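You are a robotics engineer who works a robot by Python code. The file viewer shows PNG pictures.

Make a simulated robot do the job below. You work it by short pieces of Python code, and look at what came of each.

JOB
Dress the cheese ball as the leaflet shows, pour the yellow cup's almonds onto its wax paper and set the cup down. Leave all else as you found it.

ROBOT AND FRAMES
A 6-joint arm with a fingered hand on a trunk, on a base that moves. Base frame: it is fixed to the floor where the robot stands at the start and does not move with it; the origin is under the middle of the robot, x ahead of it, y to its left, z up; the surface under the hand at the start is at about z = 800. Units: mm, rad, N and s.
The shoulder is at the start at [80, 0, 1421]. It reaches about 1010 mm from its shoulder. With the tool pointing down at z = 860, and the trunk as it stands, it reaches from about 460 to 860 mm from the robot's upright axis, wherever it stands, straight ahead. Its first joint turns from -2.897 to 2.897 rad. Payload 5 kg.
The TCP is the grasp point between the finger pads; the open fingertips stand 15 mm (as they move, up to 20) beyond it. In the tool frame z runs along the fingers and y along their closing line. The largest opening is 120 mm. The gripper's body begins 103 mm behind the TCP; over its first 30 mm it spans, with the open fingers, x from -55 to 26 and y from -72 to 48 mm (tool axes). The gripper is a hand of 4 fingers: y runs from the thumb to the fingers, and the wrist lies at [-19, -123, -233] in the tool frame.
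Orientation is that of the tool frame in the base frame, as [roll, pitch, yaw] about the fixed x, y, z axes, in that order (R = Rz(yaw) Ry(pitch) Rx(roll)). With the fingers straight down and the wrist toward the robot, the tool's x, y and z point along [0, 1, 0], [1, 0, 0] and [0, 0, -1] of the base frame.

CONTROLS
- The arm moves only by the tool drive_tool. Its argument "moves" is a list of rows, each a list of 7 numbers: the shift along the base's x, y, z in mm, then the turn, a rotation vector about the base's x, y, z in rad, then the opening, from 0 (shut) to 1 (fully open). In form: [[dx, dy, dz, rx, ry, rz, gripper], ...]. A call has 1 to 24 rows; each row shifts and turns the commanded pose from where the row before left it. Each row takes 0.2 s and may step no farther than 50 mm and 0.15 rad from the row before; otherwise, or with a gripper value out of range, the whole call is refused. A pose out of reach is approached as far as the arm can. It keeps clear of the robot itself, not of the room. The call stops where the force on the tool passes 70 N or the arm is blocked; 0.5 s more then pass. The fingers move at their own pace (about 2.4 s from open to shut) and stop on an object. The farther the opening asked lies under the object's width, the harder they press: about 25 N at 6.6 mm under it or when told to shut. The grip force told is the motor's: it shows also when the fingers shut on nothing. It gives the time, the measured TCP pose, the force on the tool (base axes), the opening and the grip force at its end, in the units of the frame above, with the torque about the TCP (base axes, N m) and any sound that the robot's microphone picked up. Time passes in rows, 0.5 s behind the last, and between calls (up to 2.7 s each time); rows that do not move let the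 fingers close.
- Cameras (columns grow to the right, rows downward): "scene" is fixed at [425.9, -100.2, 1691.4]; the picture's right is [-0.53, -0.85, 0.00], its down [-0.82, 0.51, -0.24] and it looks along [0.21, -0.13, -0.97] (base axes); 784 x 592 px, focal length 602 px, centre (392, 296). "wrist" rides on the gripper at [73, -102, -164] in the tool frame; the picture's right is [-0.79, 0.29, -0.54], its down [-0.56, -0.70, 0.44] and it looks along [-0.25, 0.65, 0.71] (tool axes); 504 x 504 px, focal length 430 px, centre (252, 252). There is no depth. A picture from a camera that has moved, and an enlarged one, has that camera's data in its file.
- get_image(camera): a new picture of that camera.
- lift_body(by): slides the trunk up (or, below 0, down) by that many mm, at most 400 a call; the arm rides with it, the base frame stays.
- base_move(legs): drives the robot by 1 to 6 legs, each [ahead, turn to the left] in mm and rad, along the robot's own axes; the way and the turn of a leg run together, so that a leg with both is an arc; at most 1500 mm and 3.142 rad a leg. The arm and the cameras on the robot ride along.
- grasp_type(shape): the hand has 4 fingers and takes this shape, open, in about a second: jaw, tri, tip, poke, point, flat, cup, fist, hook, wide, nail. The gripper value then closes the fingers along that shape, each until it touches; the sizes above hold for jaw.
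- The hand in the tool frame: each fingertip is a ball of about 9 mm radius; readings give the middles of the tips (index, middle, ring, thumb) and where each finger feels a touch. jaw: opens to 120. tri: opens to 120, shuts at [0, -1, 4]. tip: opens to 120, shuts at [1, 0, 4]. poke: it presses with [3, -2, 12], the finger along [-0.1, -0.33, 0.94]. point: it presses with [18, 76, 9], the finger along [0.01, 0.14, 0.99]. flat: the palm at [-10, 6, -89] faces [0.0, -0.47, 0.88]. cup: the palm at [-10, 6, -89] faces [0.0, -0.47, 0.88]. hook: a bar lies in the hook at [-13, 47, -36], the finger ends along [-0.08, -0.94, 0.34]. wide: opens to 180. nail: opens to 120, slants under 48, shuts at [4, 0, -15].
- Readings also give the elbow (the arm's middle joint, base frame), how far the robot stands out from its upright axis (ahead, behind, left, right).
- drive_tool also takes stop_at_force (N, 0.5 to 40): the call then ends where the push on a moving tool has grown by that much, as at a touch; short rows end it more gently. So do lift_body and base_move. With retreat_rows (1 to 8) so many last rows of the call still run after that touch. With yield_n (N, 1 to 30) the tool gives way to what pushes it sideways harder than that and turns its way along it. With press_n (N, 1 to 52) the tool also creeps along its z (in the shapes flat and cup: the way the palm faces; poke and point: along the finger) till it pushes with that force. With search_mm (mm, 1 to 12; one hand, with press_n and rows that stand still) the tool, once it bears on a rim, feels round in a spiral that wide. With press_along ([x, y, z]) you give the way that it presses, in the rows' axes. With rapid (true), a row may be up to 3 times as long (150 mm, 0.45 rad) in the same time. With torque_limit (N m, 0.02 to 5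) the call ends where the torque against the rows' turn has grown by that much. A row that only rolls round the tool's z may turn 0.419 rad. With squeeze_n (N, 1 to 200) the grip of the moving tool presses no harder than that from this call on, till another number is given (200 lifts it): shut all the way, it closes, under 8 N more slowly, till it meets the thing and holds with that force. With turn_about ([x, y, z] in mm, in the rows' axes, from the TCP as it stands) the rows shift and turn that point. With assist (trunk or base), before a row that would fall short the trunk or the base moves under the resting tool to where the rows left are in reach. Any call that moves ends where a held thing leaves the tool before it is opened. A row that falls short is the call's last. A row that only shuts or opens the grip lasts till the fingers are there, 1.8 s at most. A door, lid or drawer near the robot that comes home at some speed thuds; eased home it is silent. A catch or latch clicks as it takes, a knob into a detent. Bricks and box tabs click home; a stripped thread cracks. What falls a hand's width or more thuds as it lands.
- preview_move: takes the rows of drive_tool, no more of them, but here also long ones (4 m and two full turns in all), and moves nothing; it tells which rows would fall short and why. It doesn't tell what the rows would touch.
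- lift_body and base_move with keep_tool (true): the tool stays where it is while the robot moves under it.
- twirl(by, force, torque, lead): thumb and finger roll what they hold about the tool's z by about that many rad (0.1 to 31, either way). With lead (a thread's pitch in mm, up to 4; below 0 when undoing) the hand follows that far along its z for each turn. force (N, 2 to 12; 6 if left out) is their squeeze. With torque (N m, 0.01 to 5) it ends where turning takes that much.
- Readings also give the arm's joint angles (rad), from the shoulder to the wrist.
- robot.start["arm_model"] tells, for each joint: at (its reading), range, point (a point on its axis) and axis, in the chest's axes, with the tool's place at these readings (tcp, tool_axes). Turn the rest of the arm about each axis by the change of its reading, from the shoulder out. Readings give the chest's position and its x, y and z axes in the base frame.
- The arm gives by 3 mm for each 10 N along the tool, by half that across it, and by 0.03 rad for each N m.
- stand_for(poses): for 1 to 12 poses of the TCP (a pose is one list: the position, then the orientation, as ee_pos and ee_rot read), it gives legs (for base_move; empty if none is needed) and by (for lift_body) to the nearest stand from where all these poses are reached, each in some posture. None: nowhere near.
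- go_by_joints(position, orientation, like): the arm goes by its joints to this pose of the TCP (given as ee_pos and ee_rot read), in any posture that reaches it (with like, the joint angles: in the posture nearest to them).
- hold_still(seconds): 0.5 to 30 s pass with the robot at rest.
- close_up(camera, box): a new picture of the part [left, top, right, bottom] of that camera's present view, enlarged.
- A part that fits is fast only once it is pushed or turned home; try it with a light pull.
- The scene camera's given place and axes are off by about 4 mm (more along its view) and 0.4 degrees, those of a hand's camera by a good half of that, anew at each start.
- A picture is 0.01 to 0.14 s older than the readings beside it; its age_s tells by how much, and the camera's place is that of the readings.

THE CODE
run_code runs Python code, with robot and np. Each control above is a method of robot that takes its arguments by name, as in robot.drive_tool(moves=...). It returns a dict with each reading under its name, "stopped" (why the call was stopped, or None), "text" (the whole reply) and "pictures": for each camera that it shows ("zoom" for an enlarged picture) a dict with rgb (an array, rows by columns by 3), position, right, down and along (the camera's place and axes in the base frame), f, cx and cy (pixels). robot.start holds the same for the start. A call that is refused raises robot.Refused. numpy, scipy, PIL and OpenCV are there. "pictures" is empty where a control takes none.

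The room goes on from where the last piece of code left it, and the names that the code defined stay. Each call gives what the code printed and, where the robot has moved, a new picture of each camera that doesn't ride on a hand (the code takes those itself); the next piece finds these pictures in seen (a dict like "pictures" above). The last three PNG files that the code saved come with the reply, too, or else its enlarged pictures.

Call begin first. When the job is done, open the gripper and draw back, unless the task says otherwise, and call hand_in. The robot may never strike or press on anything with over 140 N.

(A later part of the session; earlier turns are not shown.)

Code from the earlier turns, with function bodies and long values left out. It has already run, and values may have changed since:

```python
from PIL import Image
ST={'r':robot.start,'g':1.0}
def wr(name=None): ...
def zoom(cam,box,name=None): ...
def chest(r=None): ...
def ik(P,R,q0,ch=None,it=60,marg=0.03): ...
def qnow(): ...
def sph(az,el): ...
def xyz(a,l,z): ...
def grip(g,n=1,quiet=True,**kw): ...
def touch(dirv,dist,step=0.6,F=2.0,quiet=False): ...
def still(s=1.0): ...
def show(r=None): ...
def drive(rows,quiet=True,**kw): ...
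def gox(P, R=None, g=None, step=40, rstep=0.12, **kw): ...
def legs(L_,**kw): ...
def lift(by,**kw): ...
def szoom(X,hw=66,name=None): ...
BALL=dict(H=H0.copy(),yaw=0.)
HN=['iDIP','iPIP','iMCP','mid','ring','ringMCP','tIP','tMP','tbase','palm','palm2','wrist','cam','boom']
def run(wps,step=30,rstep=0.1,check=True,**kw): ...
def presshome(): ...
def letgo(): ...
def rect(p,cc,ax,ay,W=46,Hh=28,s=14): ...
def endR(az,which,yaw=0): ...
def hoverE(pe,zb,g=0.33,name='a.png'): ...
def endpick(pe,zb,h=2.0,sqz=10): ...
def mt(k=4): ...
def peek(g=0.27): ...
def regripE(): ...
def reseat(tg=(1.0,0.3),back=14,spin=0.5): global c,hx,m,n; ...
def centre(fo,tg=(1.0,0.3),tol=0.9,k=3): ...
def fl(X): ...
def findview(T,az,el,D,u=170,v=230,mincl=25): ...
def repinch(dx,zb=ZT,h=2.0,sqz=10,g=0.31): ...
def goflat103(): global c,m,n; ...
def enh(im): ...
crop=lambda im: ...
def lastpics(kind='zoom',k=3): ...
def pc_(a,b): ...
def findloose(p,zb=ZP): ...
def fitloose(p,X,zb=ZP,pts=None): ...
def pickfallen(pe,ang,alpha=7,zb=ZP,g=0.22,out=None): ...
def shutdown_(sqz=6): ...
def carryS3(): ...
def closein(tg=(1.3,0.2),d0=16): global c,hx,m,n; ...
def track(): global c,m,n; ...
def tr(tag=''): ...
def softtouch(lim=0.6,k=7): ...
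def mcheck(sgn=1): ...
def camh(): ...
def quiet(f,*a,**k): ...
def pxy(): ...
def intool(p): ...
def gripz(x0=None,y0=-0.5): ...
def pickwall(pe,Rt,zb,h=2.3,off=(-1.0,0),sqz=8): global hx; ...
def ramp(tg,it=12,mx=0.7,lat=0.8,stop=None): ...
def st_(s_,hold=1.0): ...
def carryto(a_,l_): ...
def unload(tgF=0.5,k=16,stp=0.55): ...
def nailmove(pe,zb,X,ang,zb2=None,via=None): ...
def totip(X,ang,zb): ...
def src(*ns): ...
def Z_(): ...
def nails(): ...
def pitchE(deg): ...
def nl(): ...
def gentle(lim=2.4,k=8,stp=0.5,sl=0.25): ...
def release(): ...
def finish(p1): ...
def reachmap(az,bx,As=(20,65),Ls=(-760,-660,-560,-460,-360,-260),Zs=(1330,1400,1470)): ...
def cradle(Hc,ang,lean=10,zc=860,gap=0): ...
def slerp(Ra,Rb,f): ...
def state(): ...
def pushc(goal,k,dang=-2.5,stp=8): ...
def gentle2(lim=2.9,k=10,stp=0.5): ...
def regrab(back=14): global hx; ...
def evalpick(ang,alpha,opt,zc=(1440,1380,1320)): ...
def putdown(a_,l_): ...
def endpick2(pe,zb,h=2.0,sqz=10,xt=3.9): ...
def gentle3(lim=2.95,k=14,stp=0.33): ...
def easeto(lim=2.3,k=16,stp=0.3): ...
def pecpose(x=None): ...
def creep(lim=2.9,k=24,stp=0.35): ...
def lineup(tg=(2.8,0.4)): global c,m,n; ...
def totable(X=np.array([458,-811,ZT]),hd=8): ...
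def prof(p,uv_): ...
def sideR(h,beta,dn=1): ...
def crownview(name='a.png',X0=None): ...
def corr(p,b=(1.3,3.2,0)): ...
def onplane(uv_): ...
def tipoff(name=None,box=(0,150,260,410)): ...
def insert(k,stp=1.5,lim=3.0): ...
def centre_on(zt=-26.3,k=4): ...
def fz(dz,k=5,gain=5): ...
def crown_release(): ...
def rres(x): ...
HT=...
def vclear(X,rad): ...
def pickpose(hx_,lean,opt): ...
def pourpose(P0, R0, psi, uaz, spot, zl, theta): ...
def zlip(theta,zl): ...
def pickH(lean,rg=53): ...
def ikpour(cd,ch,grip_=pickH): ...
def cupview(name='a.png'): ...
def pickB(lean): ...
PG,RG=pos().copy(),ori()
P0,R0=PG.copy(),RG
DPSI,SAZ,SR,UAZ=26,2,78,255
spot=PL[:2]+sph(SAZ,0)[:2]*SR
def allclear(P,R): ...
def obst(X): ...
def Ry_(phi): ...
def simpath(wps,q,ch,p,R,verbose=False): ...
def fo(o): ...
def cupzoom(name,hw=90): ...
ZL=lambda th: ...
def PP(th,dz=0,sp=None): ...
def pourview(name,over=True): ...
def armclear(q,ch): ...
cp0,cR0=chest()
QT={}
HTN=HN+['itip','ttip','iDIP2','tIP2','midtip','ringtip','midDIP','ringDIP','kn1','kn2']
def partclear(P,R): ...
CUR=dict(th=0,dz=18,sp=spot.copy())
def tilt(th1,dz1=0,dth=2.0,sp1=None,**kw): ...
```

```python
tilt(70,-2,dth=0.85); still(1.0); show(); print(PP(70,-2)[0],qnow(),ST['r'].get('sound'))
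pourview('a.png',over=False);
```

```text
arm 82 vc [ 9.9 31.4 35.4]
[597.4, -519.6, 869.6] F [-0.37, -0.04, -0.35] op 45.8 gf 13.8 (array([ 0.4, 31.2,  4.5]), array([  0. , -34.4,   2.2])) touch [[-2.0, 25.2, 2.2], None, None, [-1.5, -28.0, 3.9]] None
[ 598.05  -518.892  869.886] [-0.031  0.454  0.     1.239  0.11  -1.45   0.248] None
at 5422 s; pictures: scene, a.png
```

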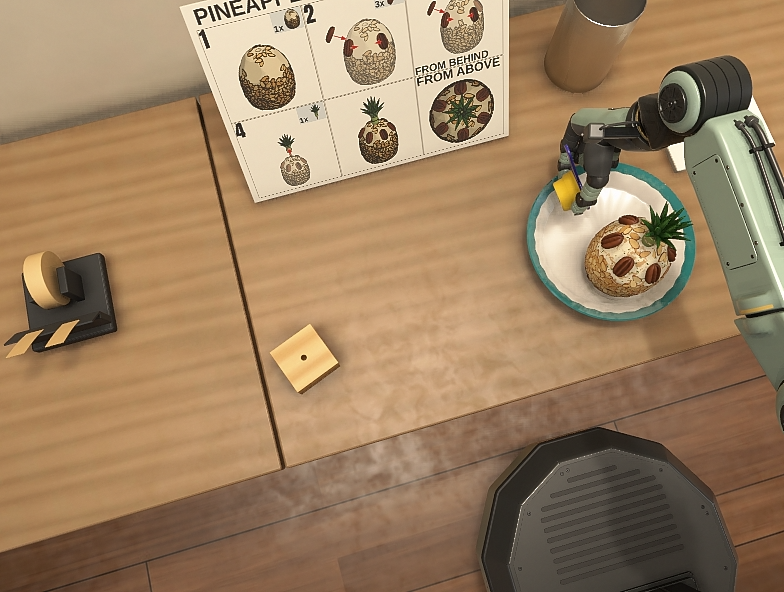

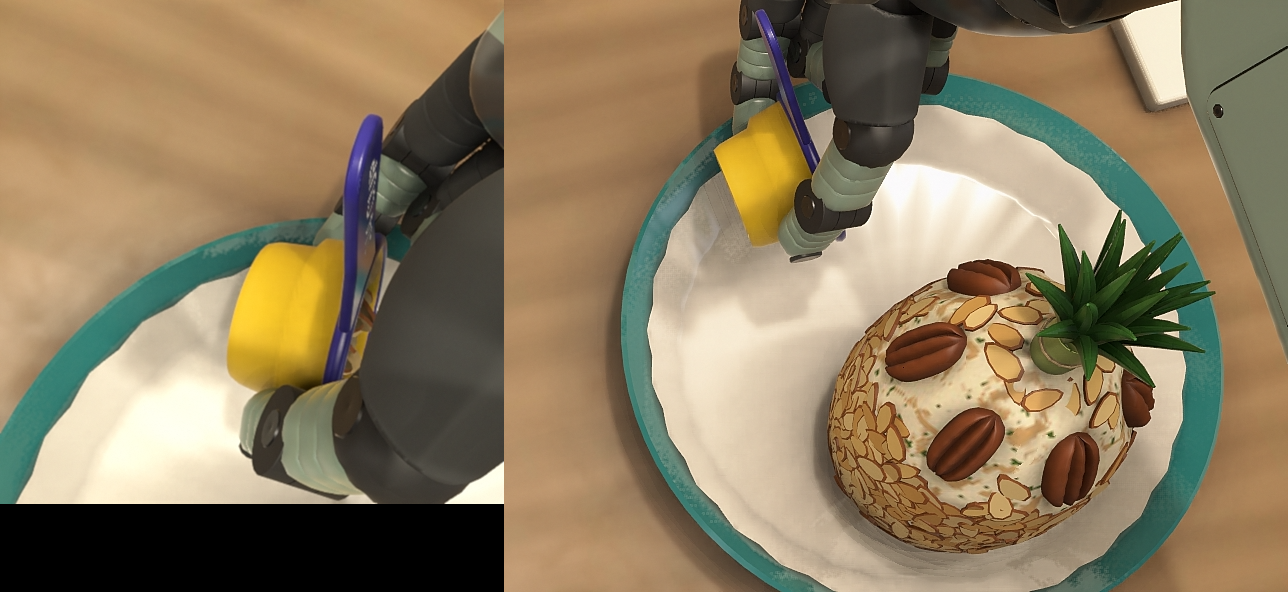

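```python
tilt(85,-2,dth=0.65); still(1.0); show(); print(qnow(),ST['r'].get('sound'))
pourview('a.png',over=False);
```

```text
arm 81 vc [ 9.9 25.9 35.5]
[595.3, -526.8, 870.0] F [-0.12, 0.05, -0.16] op 45.8 gf 13.9 (array([ 0.4, 31.2,  4.5]), array([  0. , -34.4,   2.2])) touch [[-1.8, 25.8, 4.0], None, None, [-2.5, -27.3, 4.1]] None
[ 0.094  0.469  0.     1.147  0.389 -1.419  0.136] None
at 5430 s; pictures: scene, a.png
```

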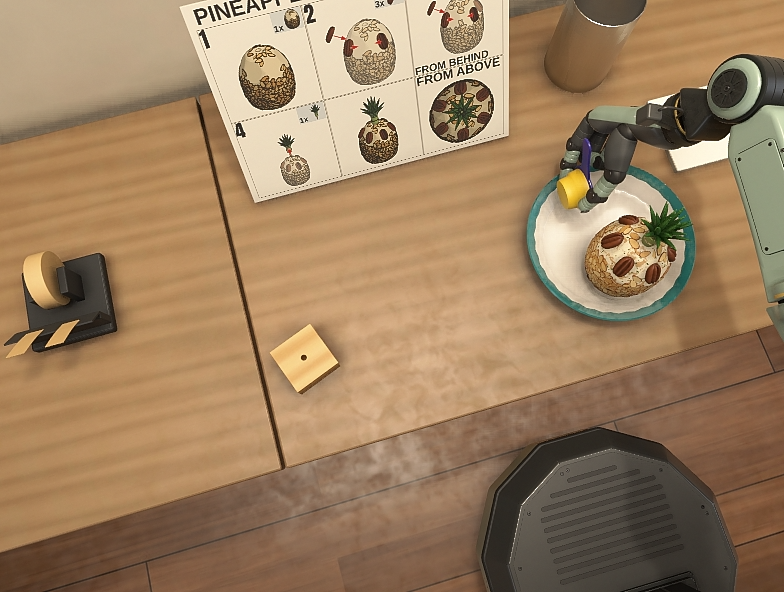

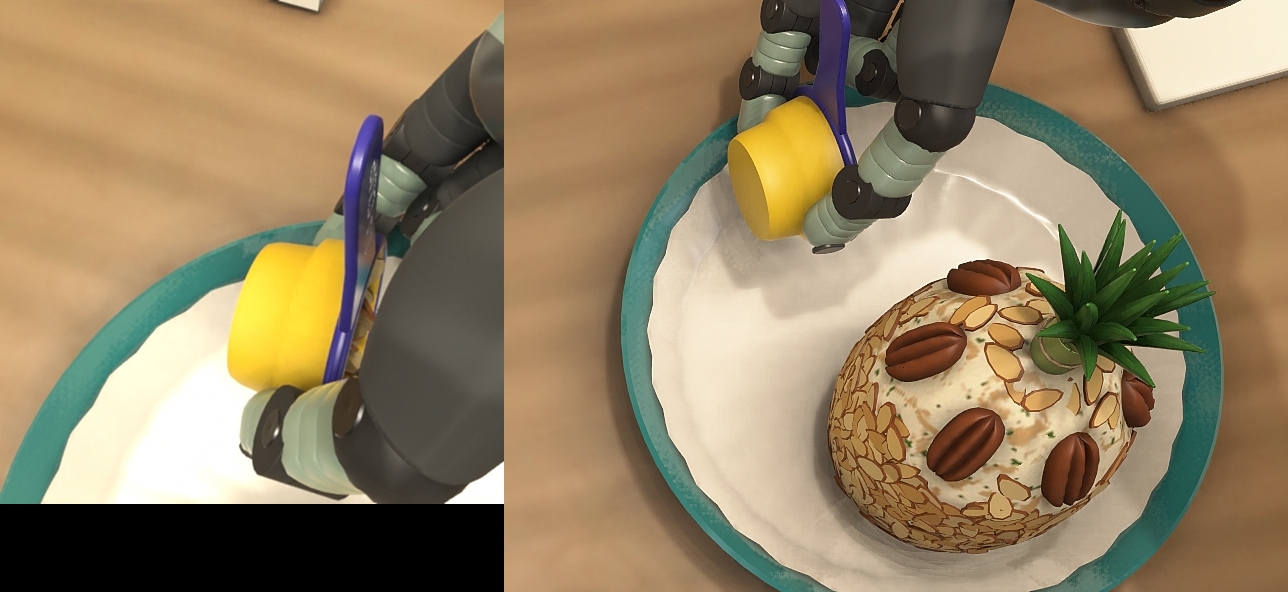

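```python
tilt(100,0,dth=0.65); still(1.0); show(); print(qnow(),ST['r'].get('sound'))
pourview('a.png',over=False);
```

```text
arm 87 vc [10.1 22.1 33.9]
[592.2, -535.2, 871.2] F [0.2, 0.06, -0.19] op 45.8 gf 13.8 (array([ 0.4, 31.2,  4.5]), array([  0. , -34.4,   2.2])) touch [[-0.2, 25.2, 2.4], None, None, [-1.3, -28.3, 3.9]] None
[ 0.206  0.525  0.     0.941  0.67  -1.391 -0.017] None
at 5439 s; pictures: scene, a.png
```

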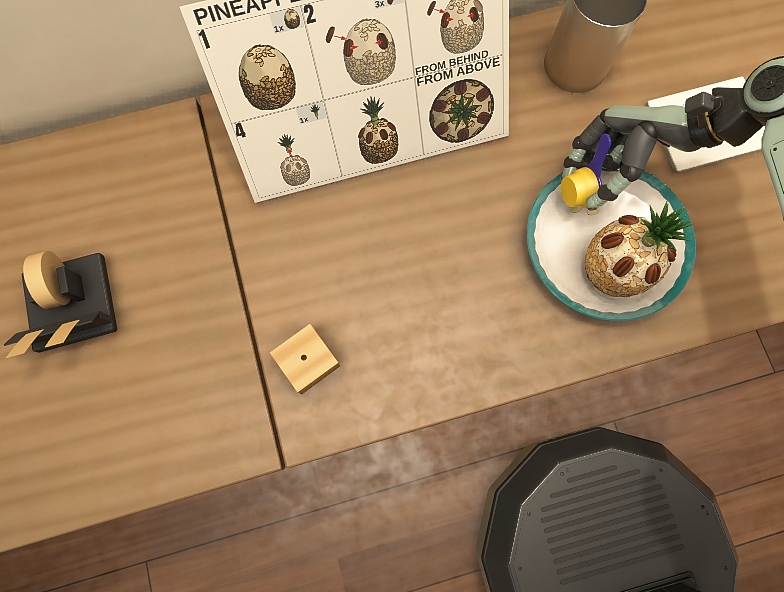

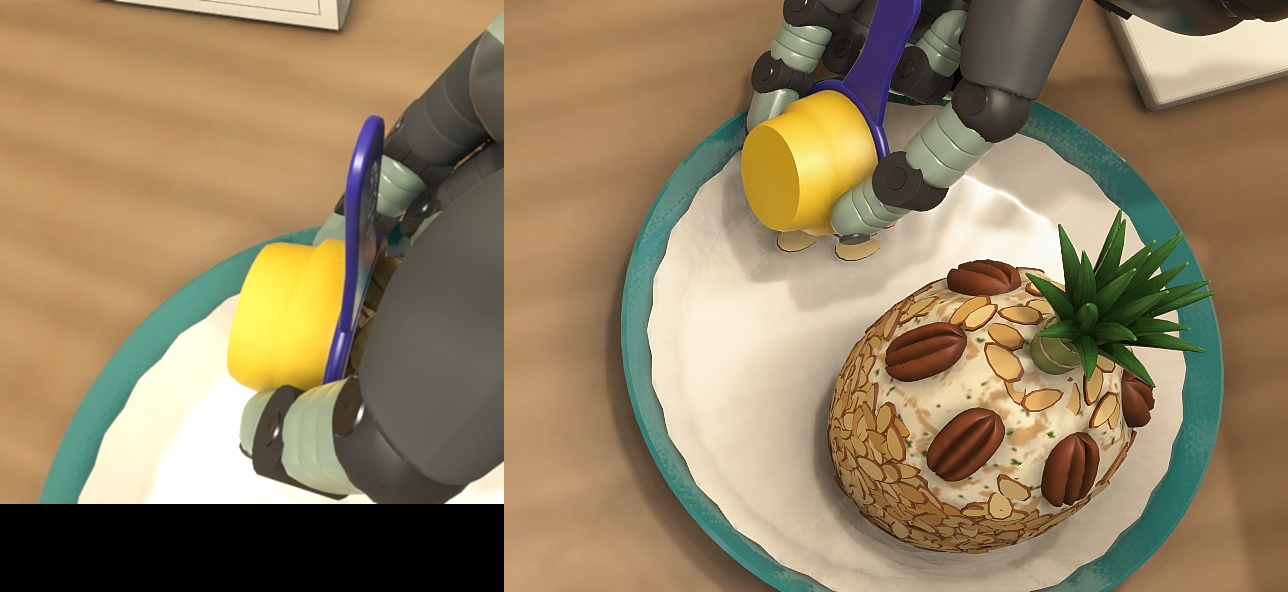

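```python
tilt(110,2,dth=0.6); still(1.0); show(); print(qnow(),ST['r'].get('sound'))
pourview('a.png',over=False)
for dz in (0,20,30,40):
    ch=(cp0+[0,0,dz],cR0); q=qnow(); s=''
    for th in (110,115,120,125,130,135,140):
        P,R,CP,L=PP(th,2,spot-sph(UAZ,0)[:2]*(th-110)*0.6); q,ok=ik(P,R,q,ch,it=200); s+=' %d:%s%d/%.2f %s'%(th,'' if ok else 'X',armclear(q,ch)[0][0],q[3],allclear(P,R).round())
    print(dz,s)
```

```text
arm 107 vc [13.5 20.3 35.8]
[593.1, -541.7, 876.1] F [0.19, 0.1, -0.27] op 45.8 gf 13.9 (array([ 0.4, 31.2,  4.5]), array([  0. , -34.4,   2.2])) touch [[-0.8, 24.8, 2.4], None, None, [-1.5, -28.5, 3.9]] None
[ 0.271  0.611  0.     0.691  0.853 -1.367 -0.169] None
0  110:116/1.13 [15. 20. 39.] 115:125/1.05 [14. 20. 43.] 120:133/0.97 [14. 21. 47.] 125:140/0.89 [14. 21. 47.] 130:143/0.78 [14. 22. 47.] 135:130/0.65 [15. 22. 46.] 140:115/0.43 [10. 23. 41.]
20  110:116/1.06 [15. 20. 39.] 115:125/0.98 [14. 20. 43.] 120:133/0.89 [14. 21. 47.] 125:140/0.79 [14. 21. 47.] 130:143/0.66 [14. 22. 47.] 135:130/0.47 [15. 22. 46.] 140:X121/0.06 [10. 23. 41.]
30  110:117/1.03 [15. 20. 39.] 115:125/0.94 [14. 20. 43.] 120:133/0.85 [14. 21. 47.] 125:140/0.73 [14. 21. 47.] 130:143/0.58 [14. 22. 47.] 135:130/0.28 [15. 22. 46.] 140:X127/0.47 [10. 23. 41.]
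40  110:118/0.99 [15. 20. 39.] 115:126/0.90 [14. 20. 43.] 120:134/0.80 [14. 21. 47.] 125:140/0.67 [14. 21. 47.] 130:143/0.49 [14. 22. 47.] 135:X134/0.10 [15. 22. 46.] 140:X127/0.10 [10. 23. 41.]
at 5444 s; pictures: scene, a.png
```

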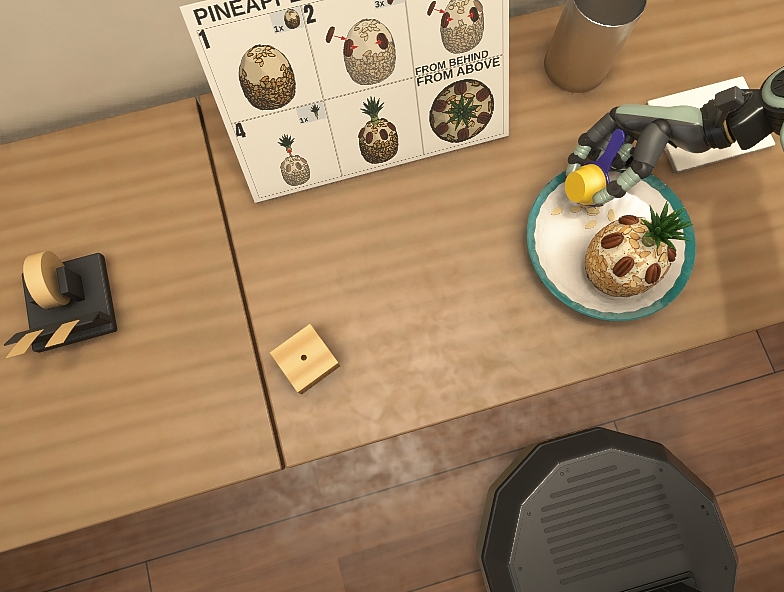

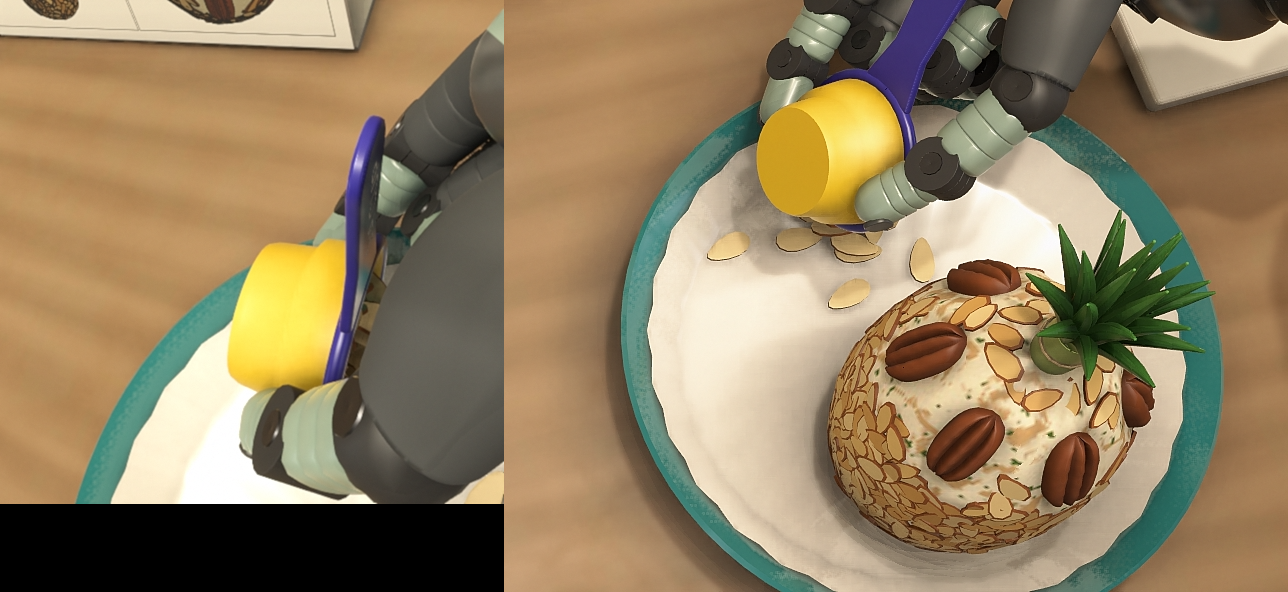

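```python
lift(-100,keep_tool=True); still(0.5); show(); print(PP(110,2)[0])
tilt(121,-2,dth=0.5,sp1=spot-sph(UAZ,0)[:2]*4); still(1.0); show(); print(qnow(),ST['r'].get('sound'))
pourview('a.png',over=False); wr('w.png');
```

```text
chest z 1373.0 None
[593.4, -542.1, 876.2] F [0.54, -0.2, -0.65] op 45.8 gf 14.0 (array([ 0.4, 31.2,  4.5]), array([  0. , -34.4,   2.2])) touch [[-0.9, 25.6, 3.1], None, None, [-1.5, -28.3, 3.5]] None
[ 592.051 -541.28   875.942]
arm 117 vc [10.1 19.8 39. ]
[590.1, -543.1, 880.4] F [0.44, 0.16, -0.3] op 45.8 gf 13.5 (array([ 0.4, 31.2,  4.5]), array([  0. , -34.4,   2.2])) touch [[-1.4, 25.5, 3.2], None, None, [-1.5, -28.3, 3.2]] None
[ 0.318  0.574  0.     0.949  1.012 -1.597  0.01 ] None
at 5453 s; pictures: scene, a.png, w.png
```

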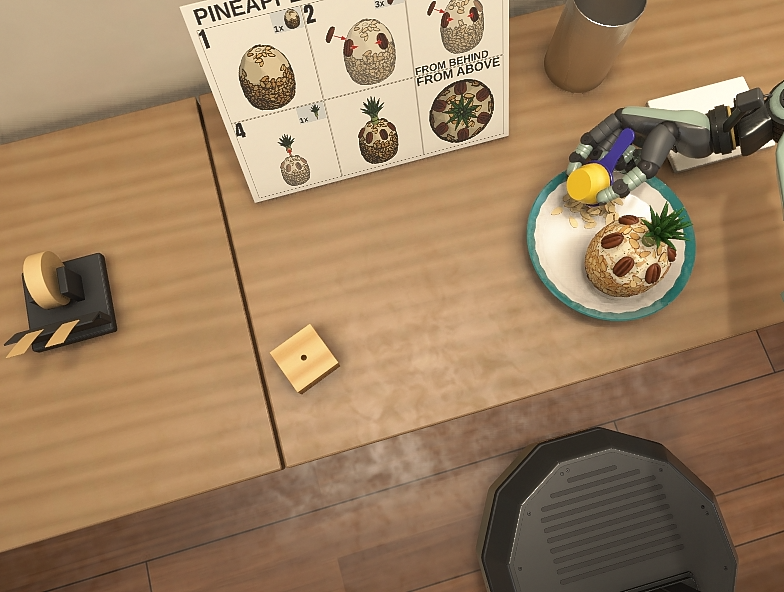

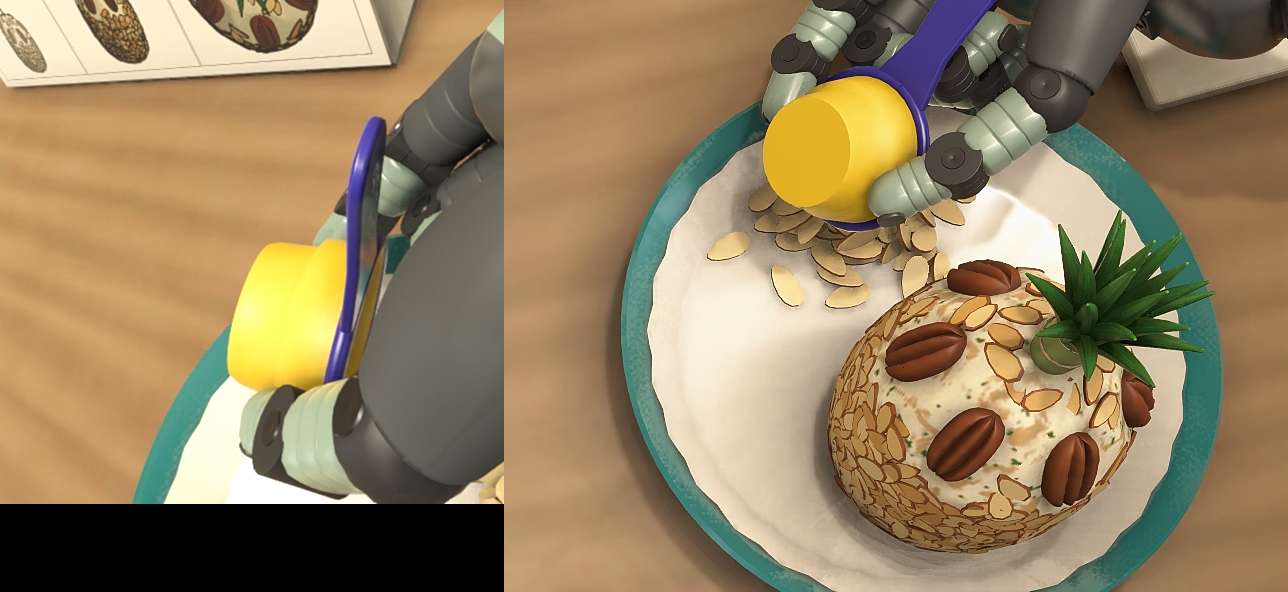

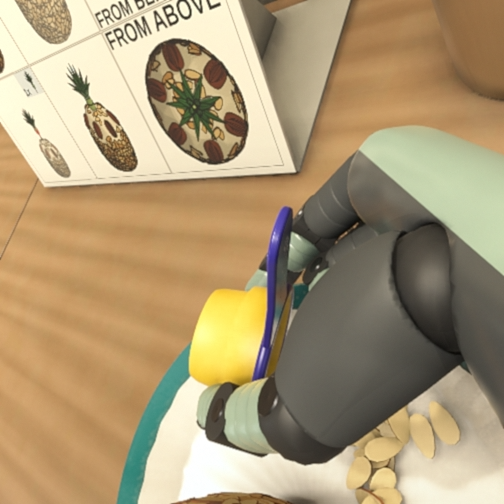

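```python
tilt(135,1,dth=0.6,sp1=spot-sph(UAZ,0)[:2]*13); still(1.0); show(); print(qnow(),ST['r'].get('sound'))
u=sph(UAZ,0)*3.0
for k in range(2):
    r=drive([list(-u)+[0,0,0,0],list(u)+[0,0,0,0]]*4); assert not r['stopped']
still(1.0); show()
pourview('a.png',over=False); wr('w.png');
```

```text
arm 129 vc [10.2 19.9 43. ]
[591.9, -543.8, 894.8] F [-0.34, -0.14, -0.38] op 45.8 gf 14.0 (array([ 0.4, 31.2,  4.5]), array([  0. , -34.4,   2.2])) touch [[-1.3, 24.7, 3.4], None, None, [-2.0, -28.0, 2.5]] None
[ 0.351  0.672  0.     0.627  1.23  -1.607 -0.136] None
[593.4, -545.0, 895.4] F [-0.04, 0.11, -0.49] op 45.8 gf 14.3 (array([ 0.4, 31.2,  4.5]), array([  0. , -34.4,   2.2])) touch [[-1.2, 25.3, 3.4], None, None, [-2.6, -28.4, 2.9]] None
at 5464 s; pictures: scene, a.png, w.png
```

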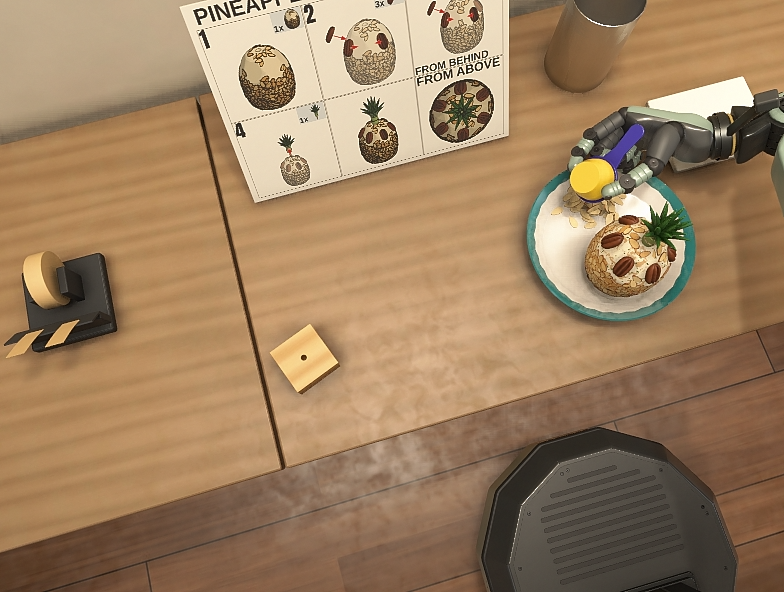

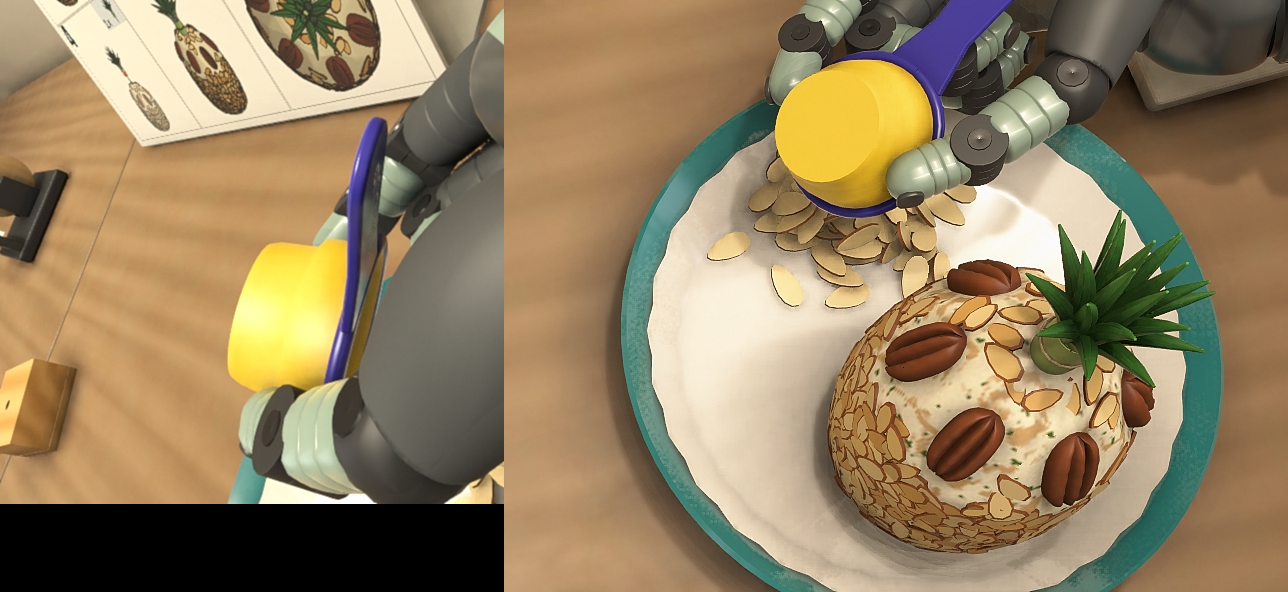

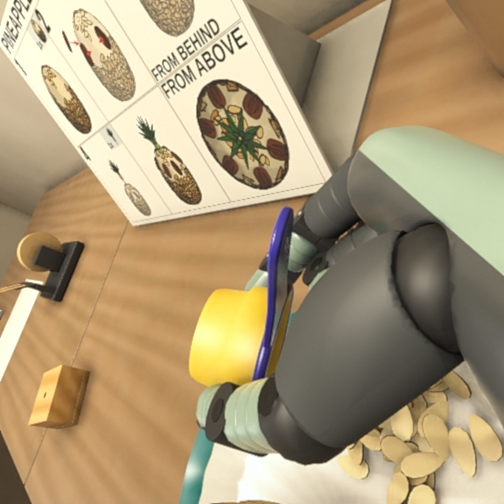

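```python
tilt(110,30,dth=2.0,sp1=spot+np.array([8,4])); still(0.3)
lift(110,keep_tool=True); still(0.3); show()
tilt(85,50,dth=2.0); tilt(55,50,dth=2.0); tilt(15,45,dth=2.5); still(0.5); show(); print(qnow())
pourview('a.png',over=False);
```

```text
arm 112 vc [15.2 22.9 48. ]
Traceback (most recent call last):
  File "code473", line 1, in <module>
    tilt(110,30,dth=2.0,sp1=spot+np.array([8,4])); still(0.3)
                                                   ~~~~~^^^^^
  File "code26", line 7, in still
    r=upd(robot.hold_still(seconds=s)); return r
          ~~~~~~~~~~~~~~~~^^^^^^^^^^^
Refused: 0.3 is not a number from 0.5 to 30
at 5467 s; pictures: scene
```

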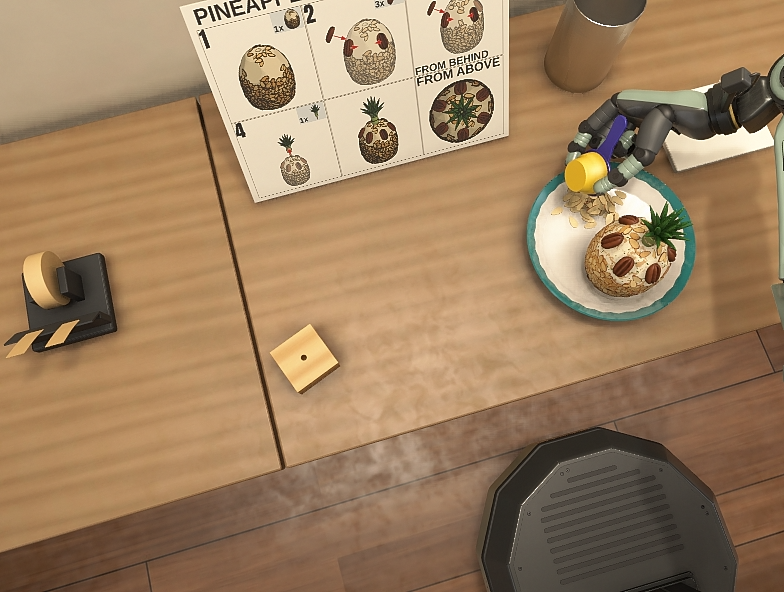

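```python
P,R,_,_=PP(110,30,CUR['sp']); cp,cR=chest(); q,ok=ik(P,R,qnow(),(cp+[0,0,110],cR),it=200); print(ok,q); assert ok and q[3]>0.5
lift(110,keep_tool=True); still(0.5); show()
tilt(85,50,dth=2.0); tilt(55,50,dth=2.0); tilt(15,45,dth=2.5); still(0.5); show(); print(qnow())
pourview('a.png',over=False);
```

```text
True [ 0.259  0.6    0.     0.772  0.847 -1.409 -0.108]
chest z 1482.0 None
[600.6, -536.3, 903.5] F [-0.05, 0.6, 0.24] op 45.7 gf 14.3 (array([ 0.4, 31.2,  4.5]), array([ -0.4, -34.3,   3.1])) touch [[-0.3, 25.6, 3.1], None, None, [-2.1, -27.4, 3.1]] None
arm 115 vc [43.5 35.  68.6]
arm 116 vc [54.7 43.5 84.5]
arm 132 vc [49.  47.4 77.8]
[609.8, -500.7, 909.0] F [-0.08, -0.29, -0.07] op 45.7 gf 13.7 (array([ 0.4, 31.2,  4.5]), array([ -0.4, -34.3,   3.1])) touch [[-0.8, 25.9, 2.7], None, None, [-1.7, -25.6, 3.2]] None
[-0.459  0.67   0.     0.768 -0.869 -1.562  0.625]
at 5480 s; pictures: scene, a.png
```

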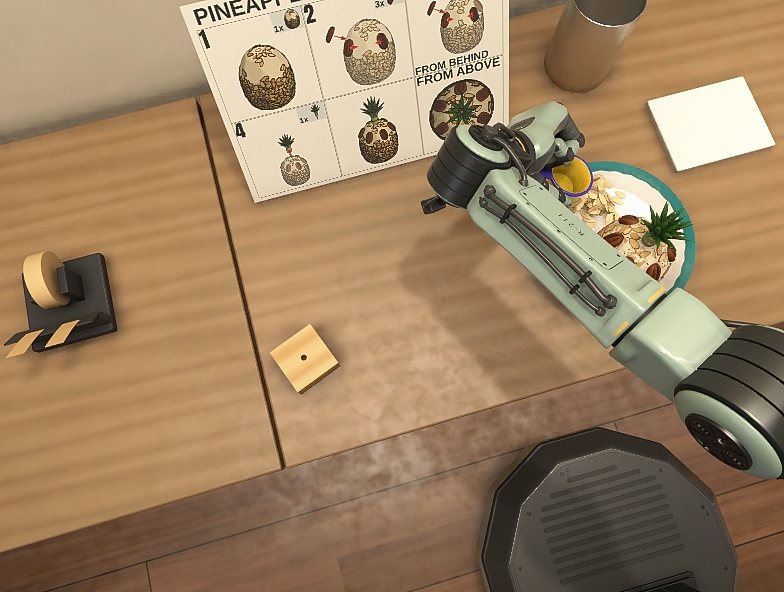

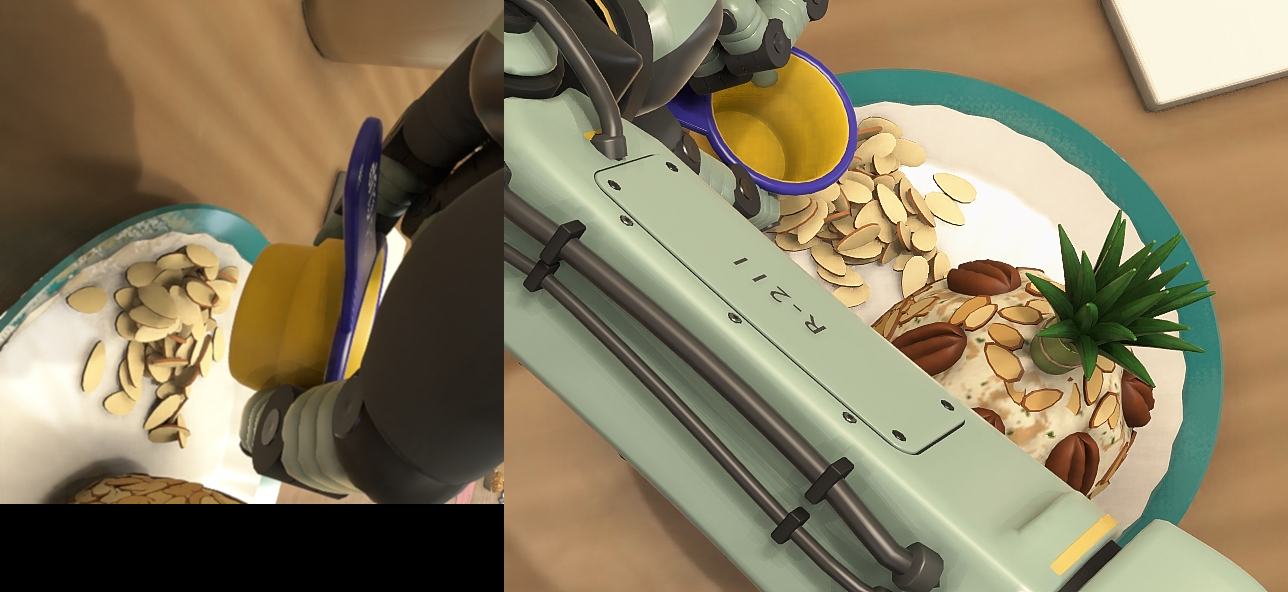

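```python
wps=[([595,-420,925],Ry_(-98)),([560,-300,910],Ry_(-56)),(np.r_[PG[:2],890],R0)]
o,q=simpath(wps,qnow(),chest(),ST['C'],ST['CR'],verbose=True); print(fo(o))
assert o['ok'] and o['vc'].min()>30 and o['q3']>0.5 and o['q5']>0.4 and o['cl'][0]>30
run(wps,step=10,rstep=0.05,check=False); still(0.7); show(); print(qnow(),ST['r']['chest position'])
cupzoom('a.png'); szoom(xyz(640,-375,850),105,'b.png');
```

```text
[ 595. -420.  925.] [-0.7   0.45  0.    1.04 -1.13 -1.48  0.41]
[ 560. -300.  910.] [-0.89  0.09  0.    1.51 -1.04 -1.05  0.05]
[ 532. -230.  890.] [-0.59 -0.13  0.    1.69  0.59 -0.53 -1.87]
{'mg': np.float64(0.45), 'q5': np.float64(0.44), 'jump': np.float64(0.19), 'cl': (92, 'cam', 'table'), 'vc': array([50.58, 51.14, 67.1 ]), 'ok': True, 'q3': np.float64(0.81)}
[532.3, -229.5, 888.3] F [-0.22, -0.13, -0.21] op 45.3 gf 13.8 (array([ 0.4, 31.2,  4.5]), array([ -0.4, -34.3,   3.1])) touch [[-1.0, 25.5, 2.7], None, None, [-2.6, -26.9, 3.7]] None
[-0.588 -0.129  0.     1.693  0.576 -0.534 -1.855] [-55.5, -397.8, 1481.9]
at 5492 s; pictures: scene, a.png, b.png
```

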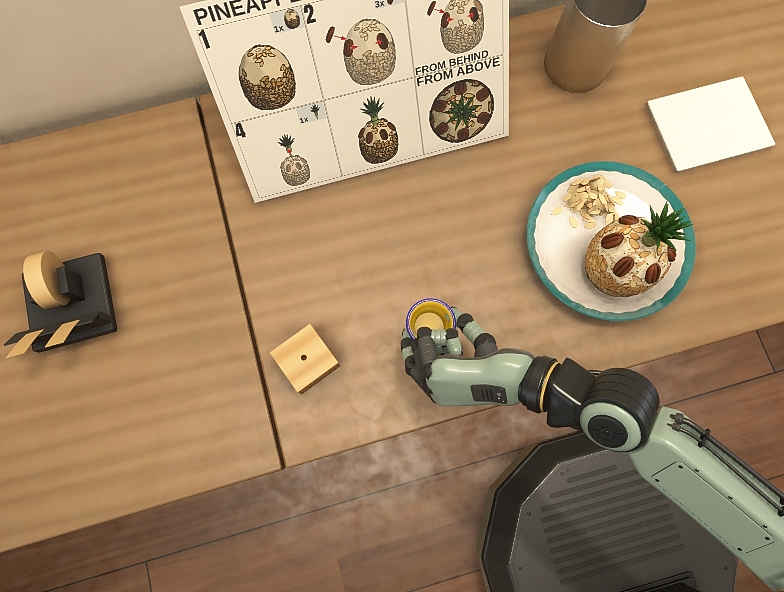

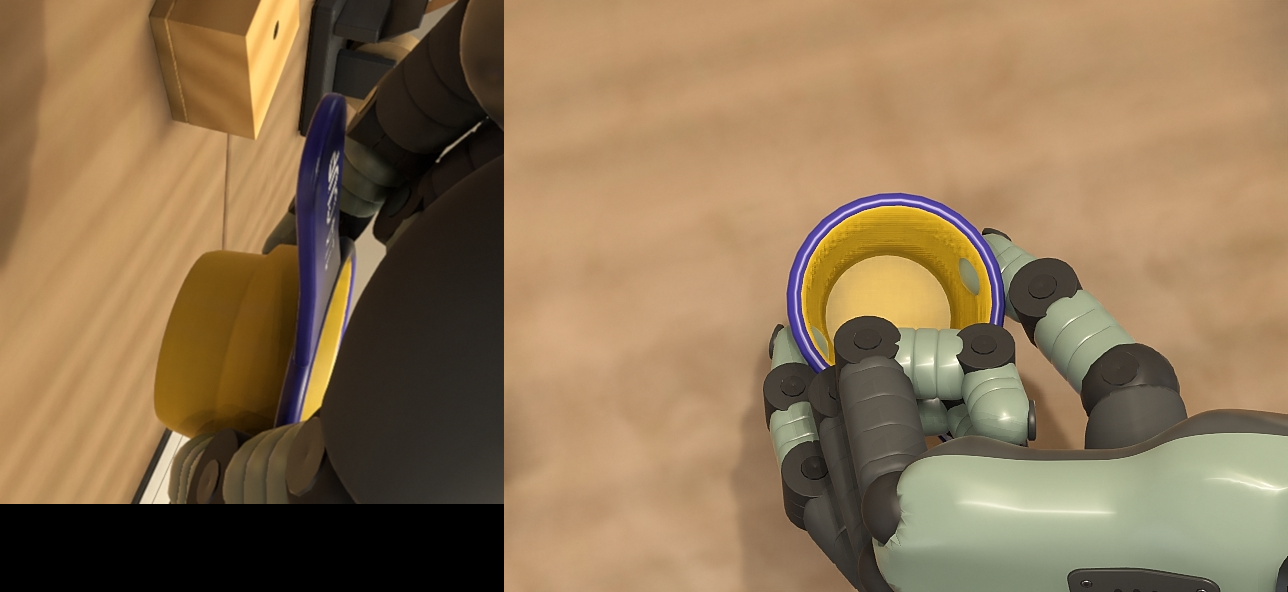

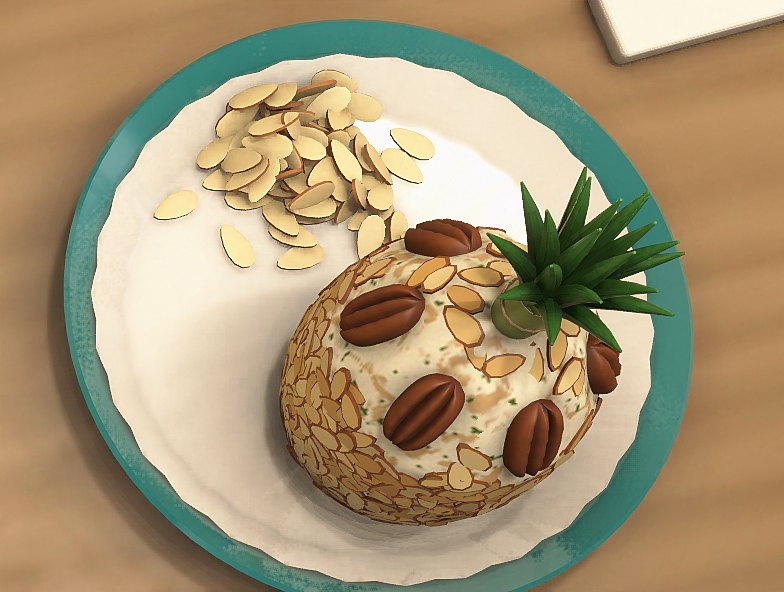

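```python
lift(-50); still(0.5); show()
gox(np.r_[PG[:2],828.5],R0,step=3); still(0.7); show()
r=touch([0,0,-1],9,step=0.5,F=2.0); still(1.0); show()
cupview('a.png');
```

```text
chest z 1438.0 None
[531.8, -230.7, 840.7] F [-0.13, -0.2, -0.35] op 45.3 gf 14.3 (array([ 0.4, 31.2,  4.5]), array([ -0.4, -34.3,   3.1])) touch [[-0.9, 25.4, 2.8], None, None, [-1.2, -26.9, 4.0]] None
[533.3, -228.5, 827.5] F [-0.13, -0.19, -0.27] op 45.3 gf 13.9 (array([ 0.4, 31.2,  4.5]), array([ -0.4, -34.3,   3.1])) touch [[-0.3, 25.8, 3.0], None, None, [-2.3, -27.4, 3.8]] None
[532.7, -229.5, 819.8] F [-0.21, 0.0, 1.12] op 45.2 gf 14.6 (array([ 0.4, 31.2,  4.5]), array([ -0.8, -33.7,   3.1])) touch [[-1.2, 24.6, 2.8], None, None, [-2.8, -27.0, 3.8]] None
at 5501 s; pictures: scene, a.png
```

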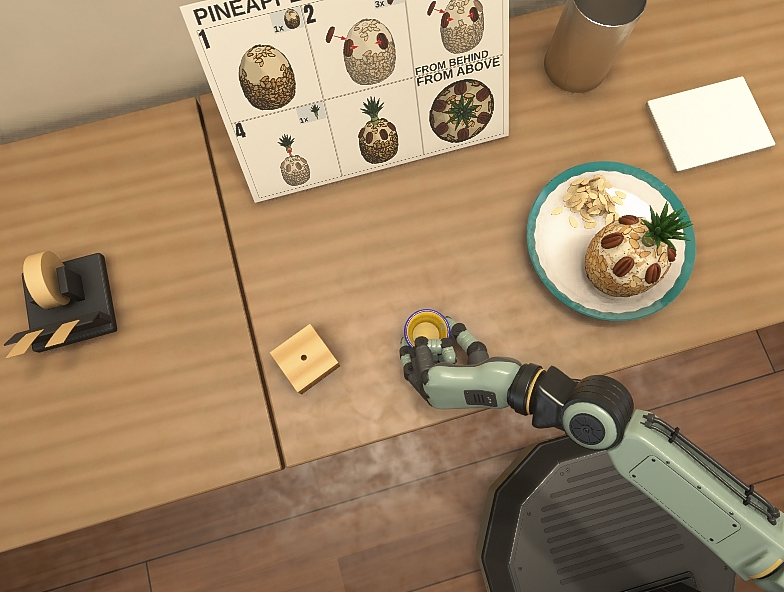

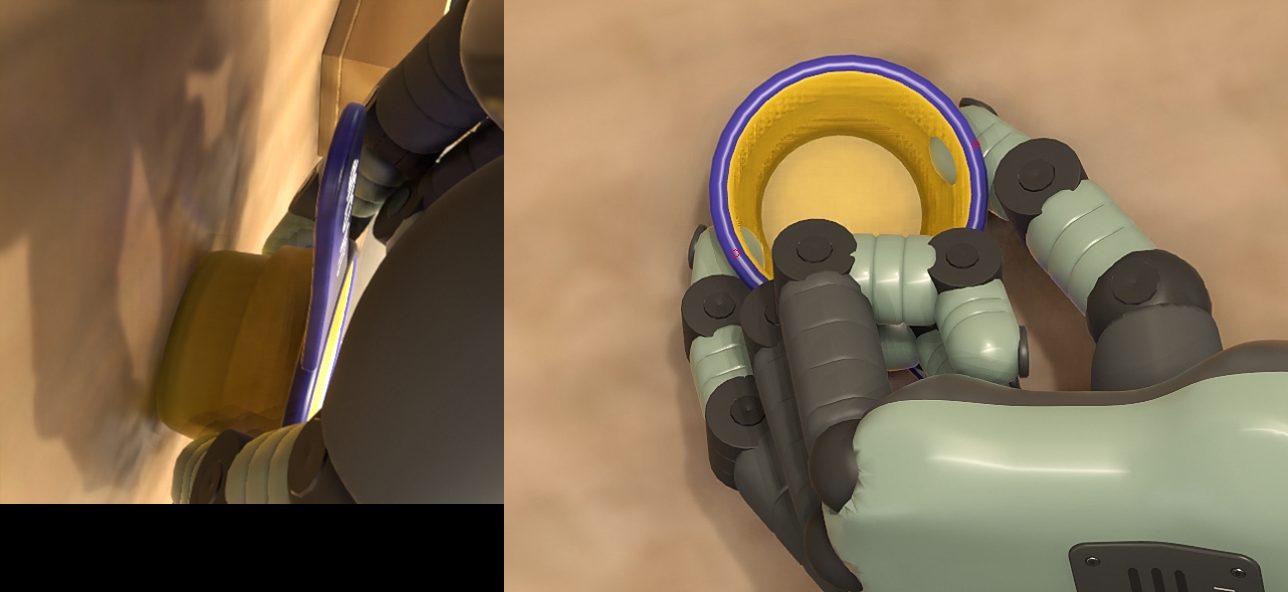

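```python
grip(0.0,n=2,squeeze_n=5); still(0.7); show()
for g in (0.42,0.47,0.53,0.6,0.75):
    grip(g,n=1); 
still(1.0); show()
cupview('a.png');
```

```text
[532.6, -229.4, 819.9] F [-0.2, -0.19, 1.11] op 44.5 gf 4.5 (array([ 0.3, 31.7,  4.9]), array([  0.3, -34.9,   4.3])) touch [[-0.4, 24.1, 4.5], None, None, [-1.8, -27.0, 3.6]] None
[532.8, -229.5, 819.6] F [-0.17, -0.01, -0.04] op 92.9 gf 0.1 (array([ 0. , 54.1,  5.1]), array([ -0.9, -55.1,   4. ])) touch None None
at 5508 s; pictures: scene, a.png
```

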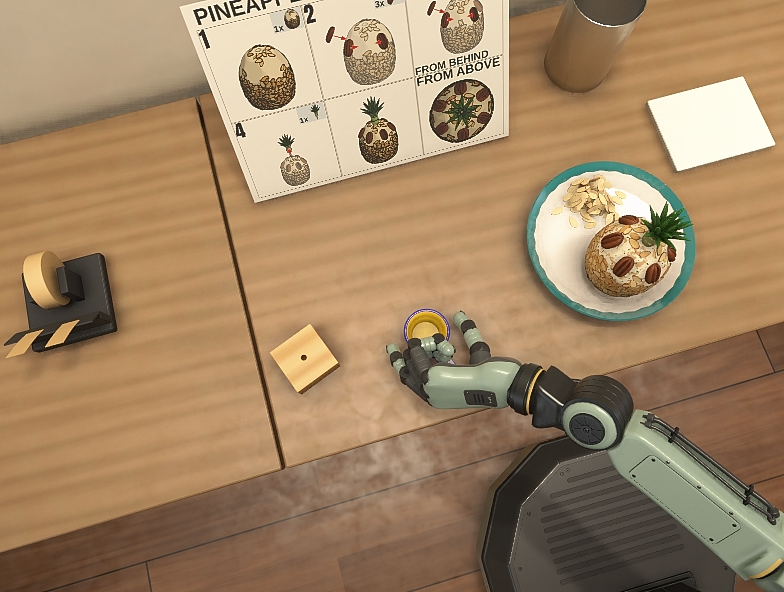

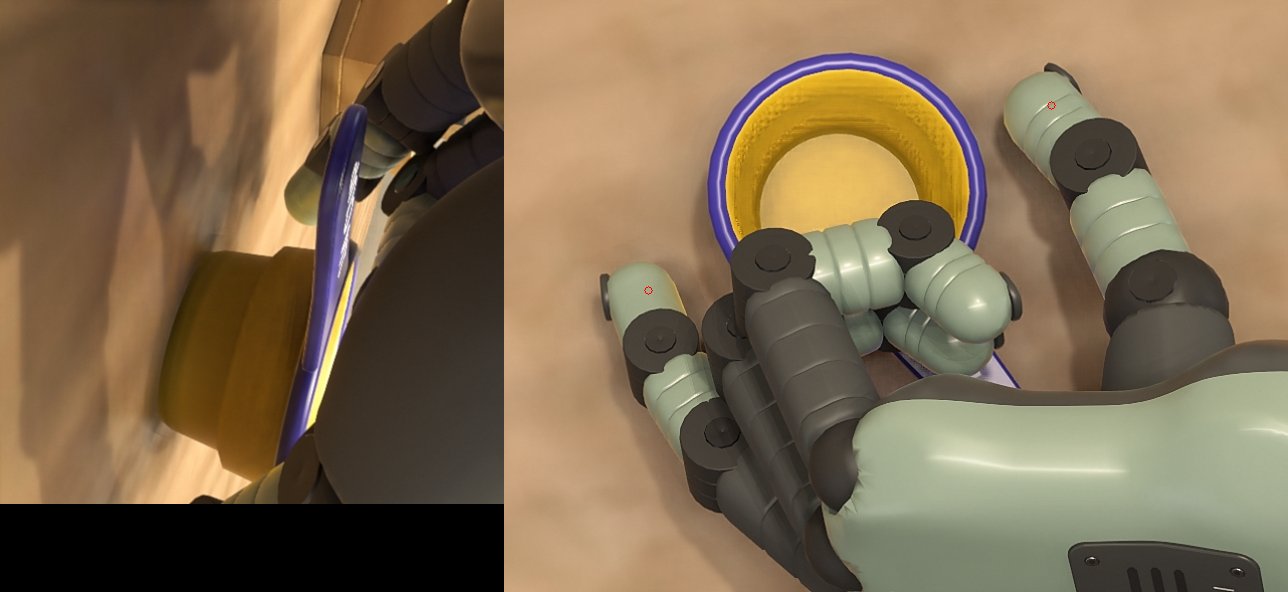

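```python
gox(ST['C']+[0,0,30],step=5); gox(ST['C']+[0,0,70],step=14); grip(1.0,n=2)
wps=[(ST['C']+[-60,40,60],R0)]
run(wps,step=20); still(0.5); show()
legs([[-150,0]]); still(1.0)
p=robot.get_image(camera='scene')['pictures']['scene']
Image.fromarray(np.hstack([robot.start['pictures']['scene']['rgb'],p['rgb']])).save('s.png')
a=zoom('scene',[370,295,510,400])['rgb']; b=szoom(xyz(640,-375,850),115)['rgb']
Image.fromarray(np.hstack([a[:588],b[:588]])).save('a.png')
zoom('scene',[175,0,515,210],'b.png');
```

```text
wp [ 472. -190.  981.] ok True margin 0.41 minJ2 -0.20 jump 0.09 (130, 'iDIP', 'crown') [-0.78 -0.2   0.    2.15  0.14 -0.83 -1.36]
[472.7, -191.1, 979.9] F [0.3, -0.43, -0.07] op 109.2 gf 0.1 (array([ 0.4, 68.4,  3.5]), array([  0.6, -70.4,   2. ])) touch None None
base [ -89.452 -397.066    0.   ] -17.303325412950862 None
at 5526 s; pictures: scene, s.png, a.png, b.png
```

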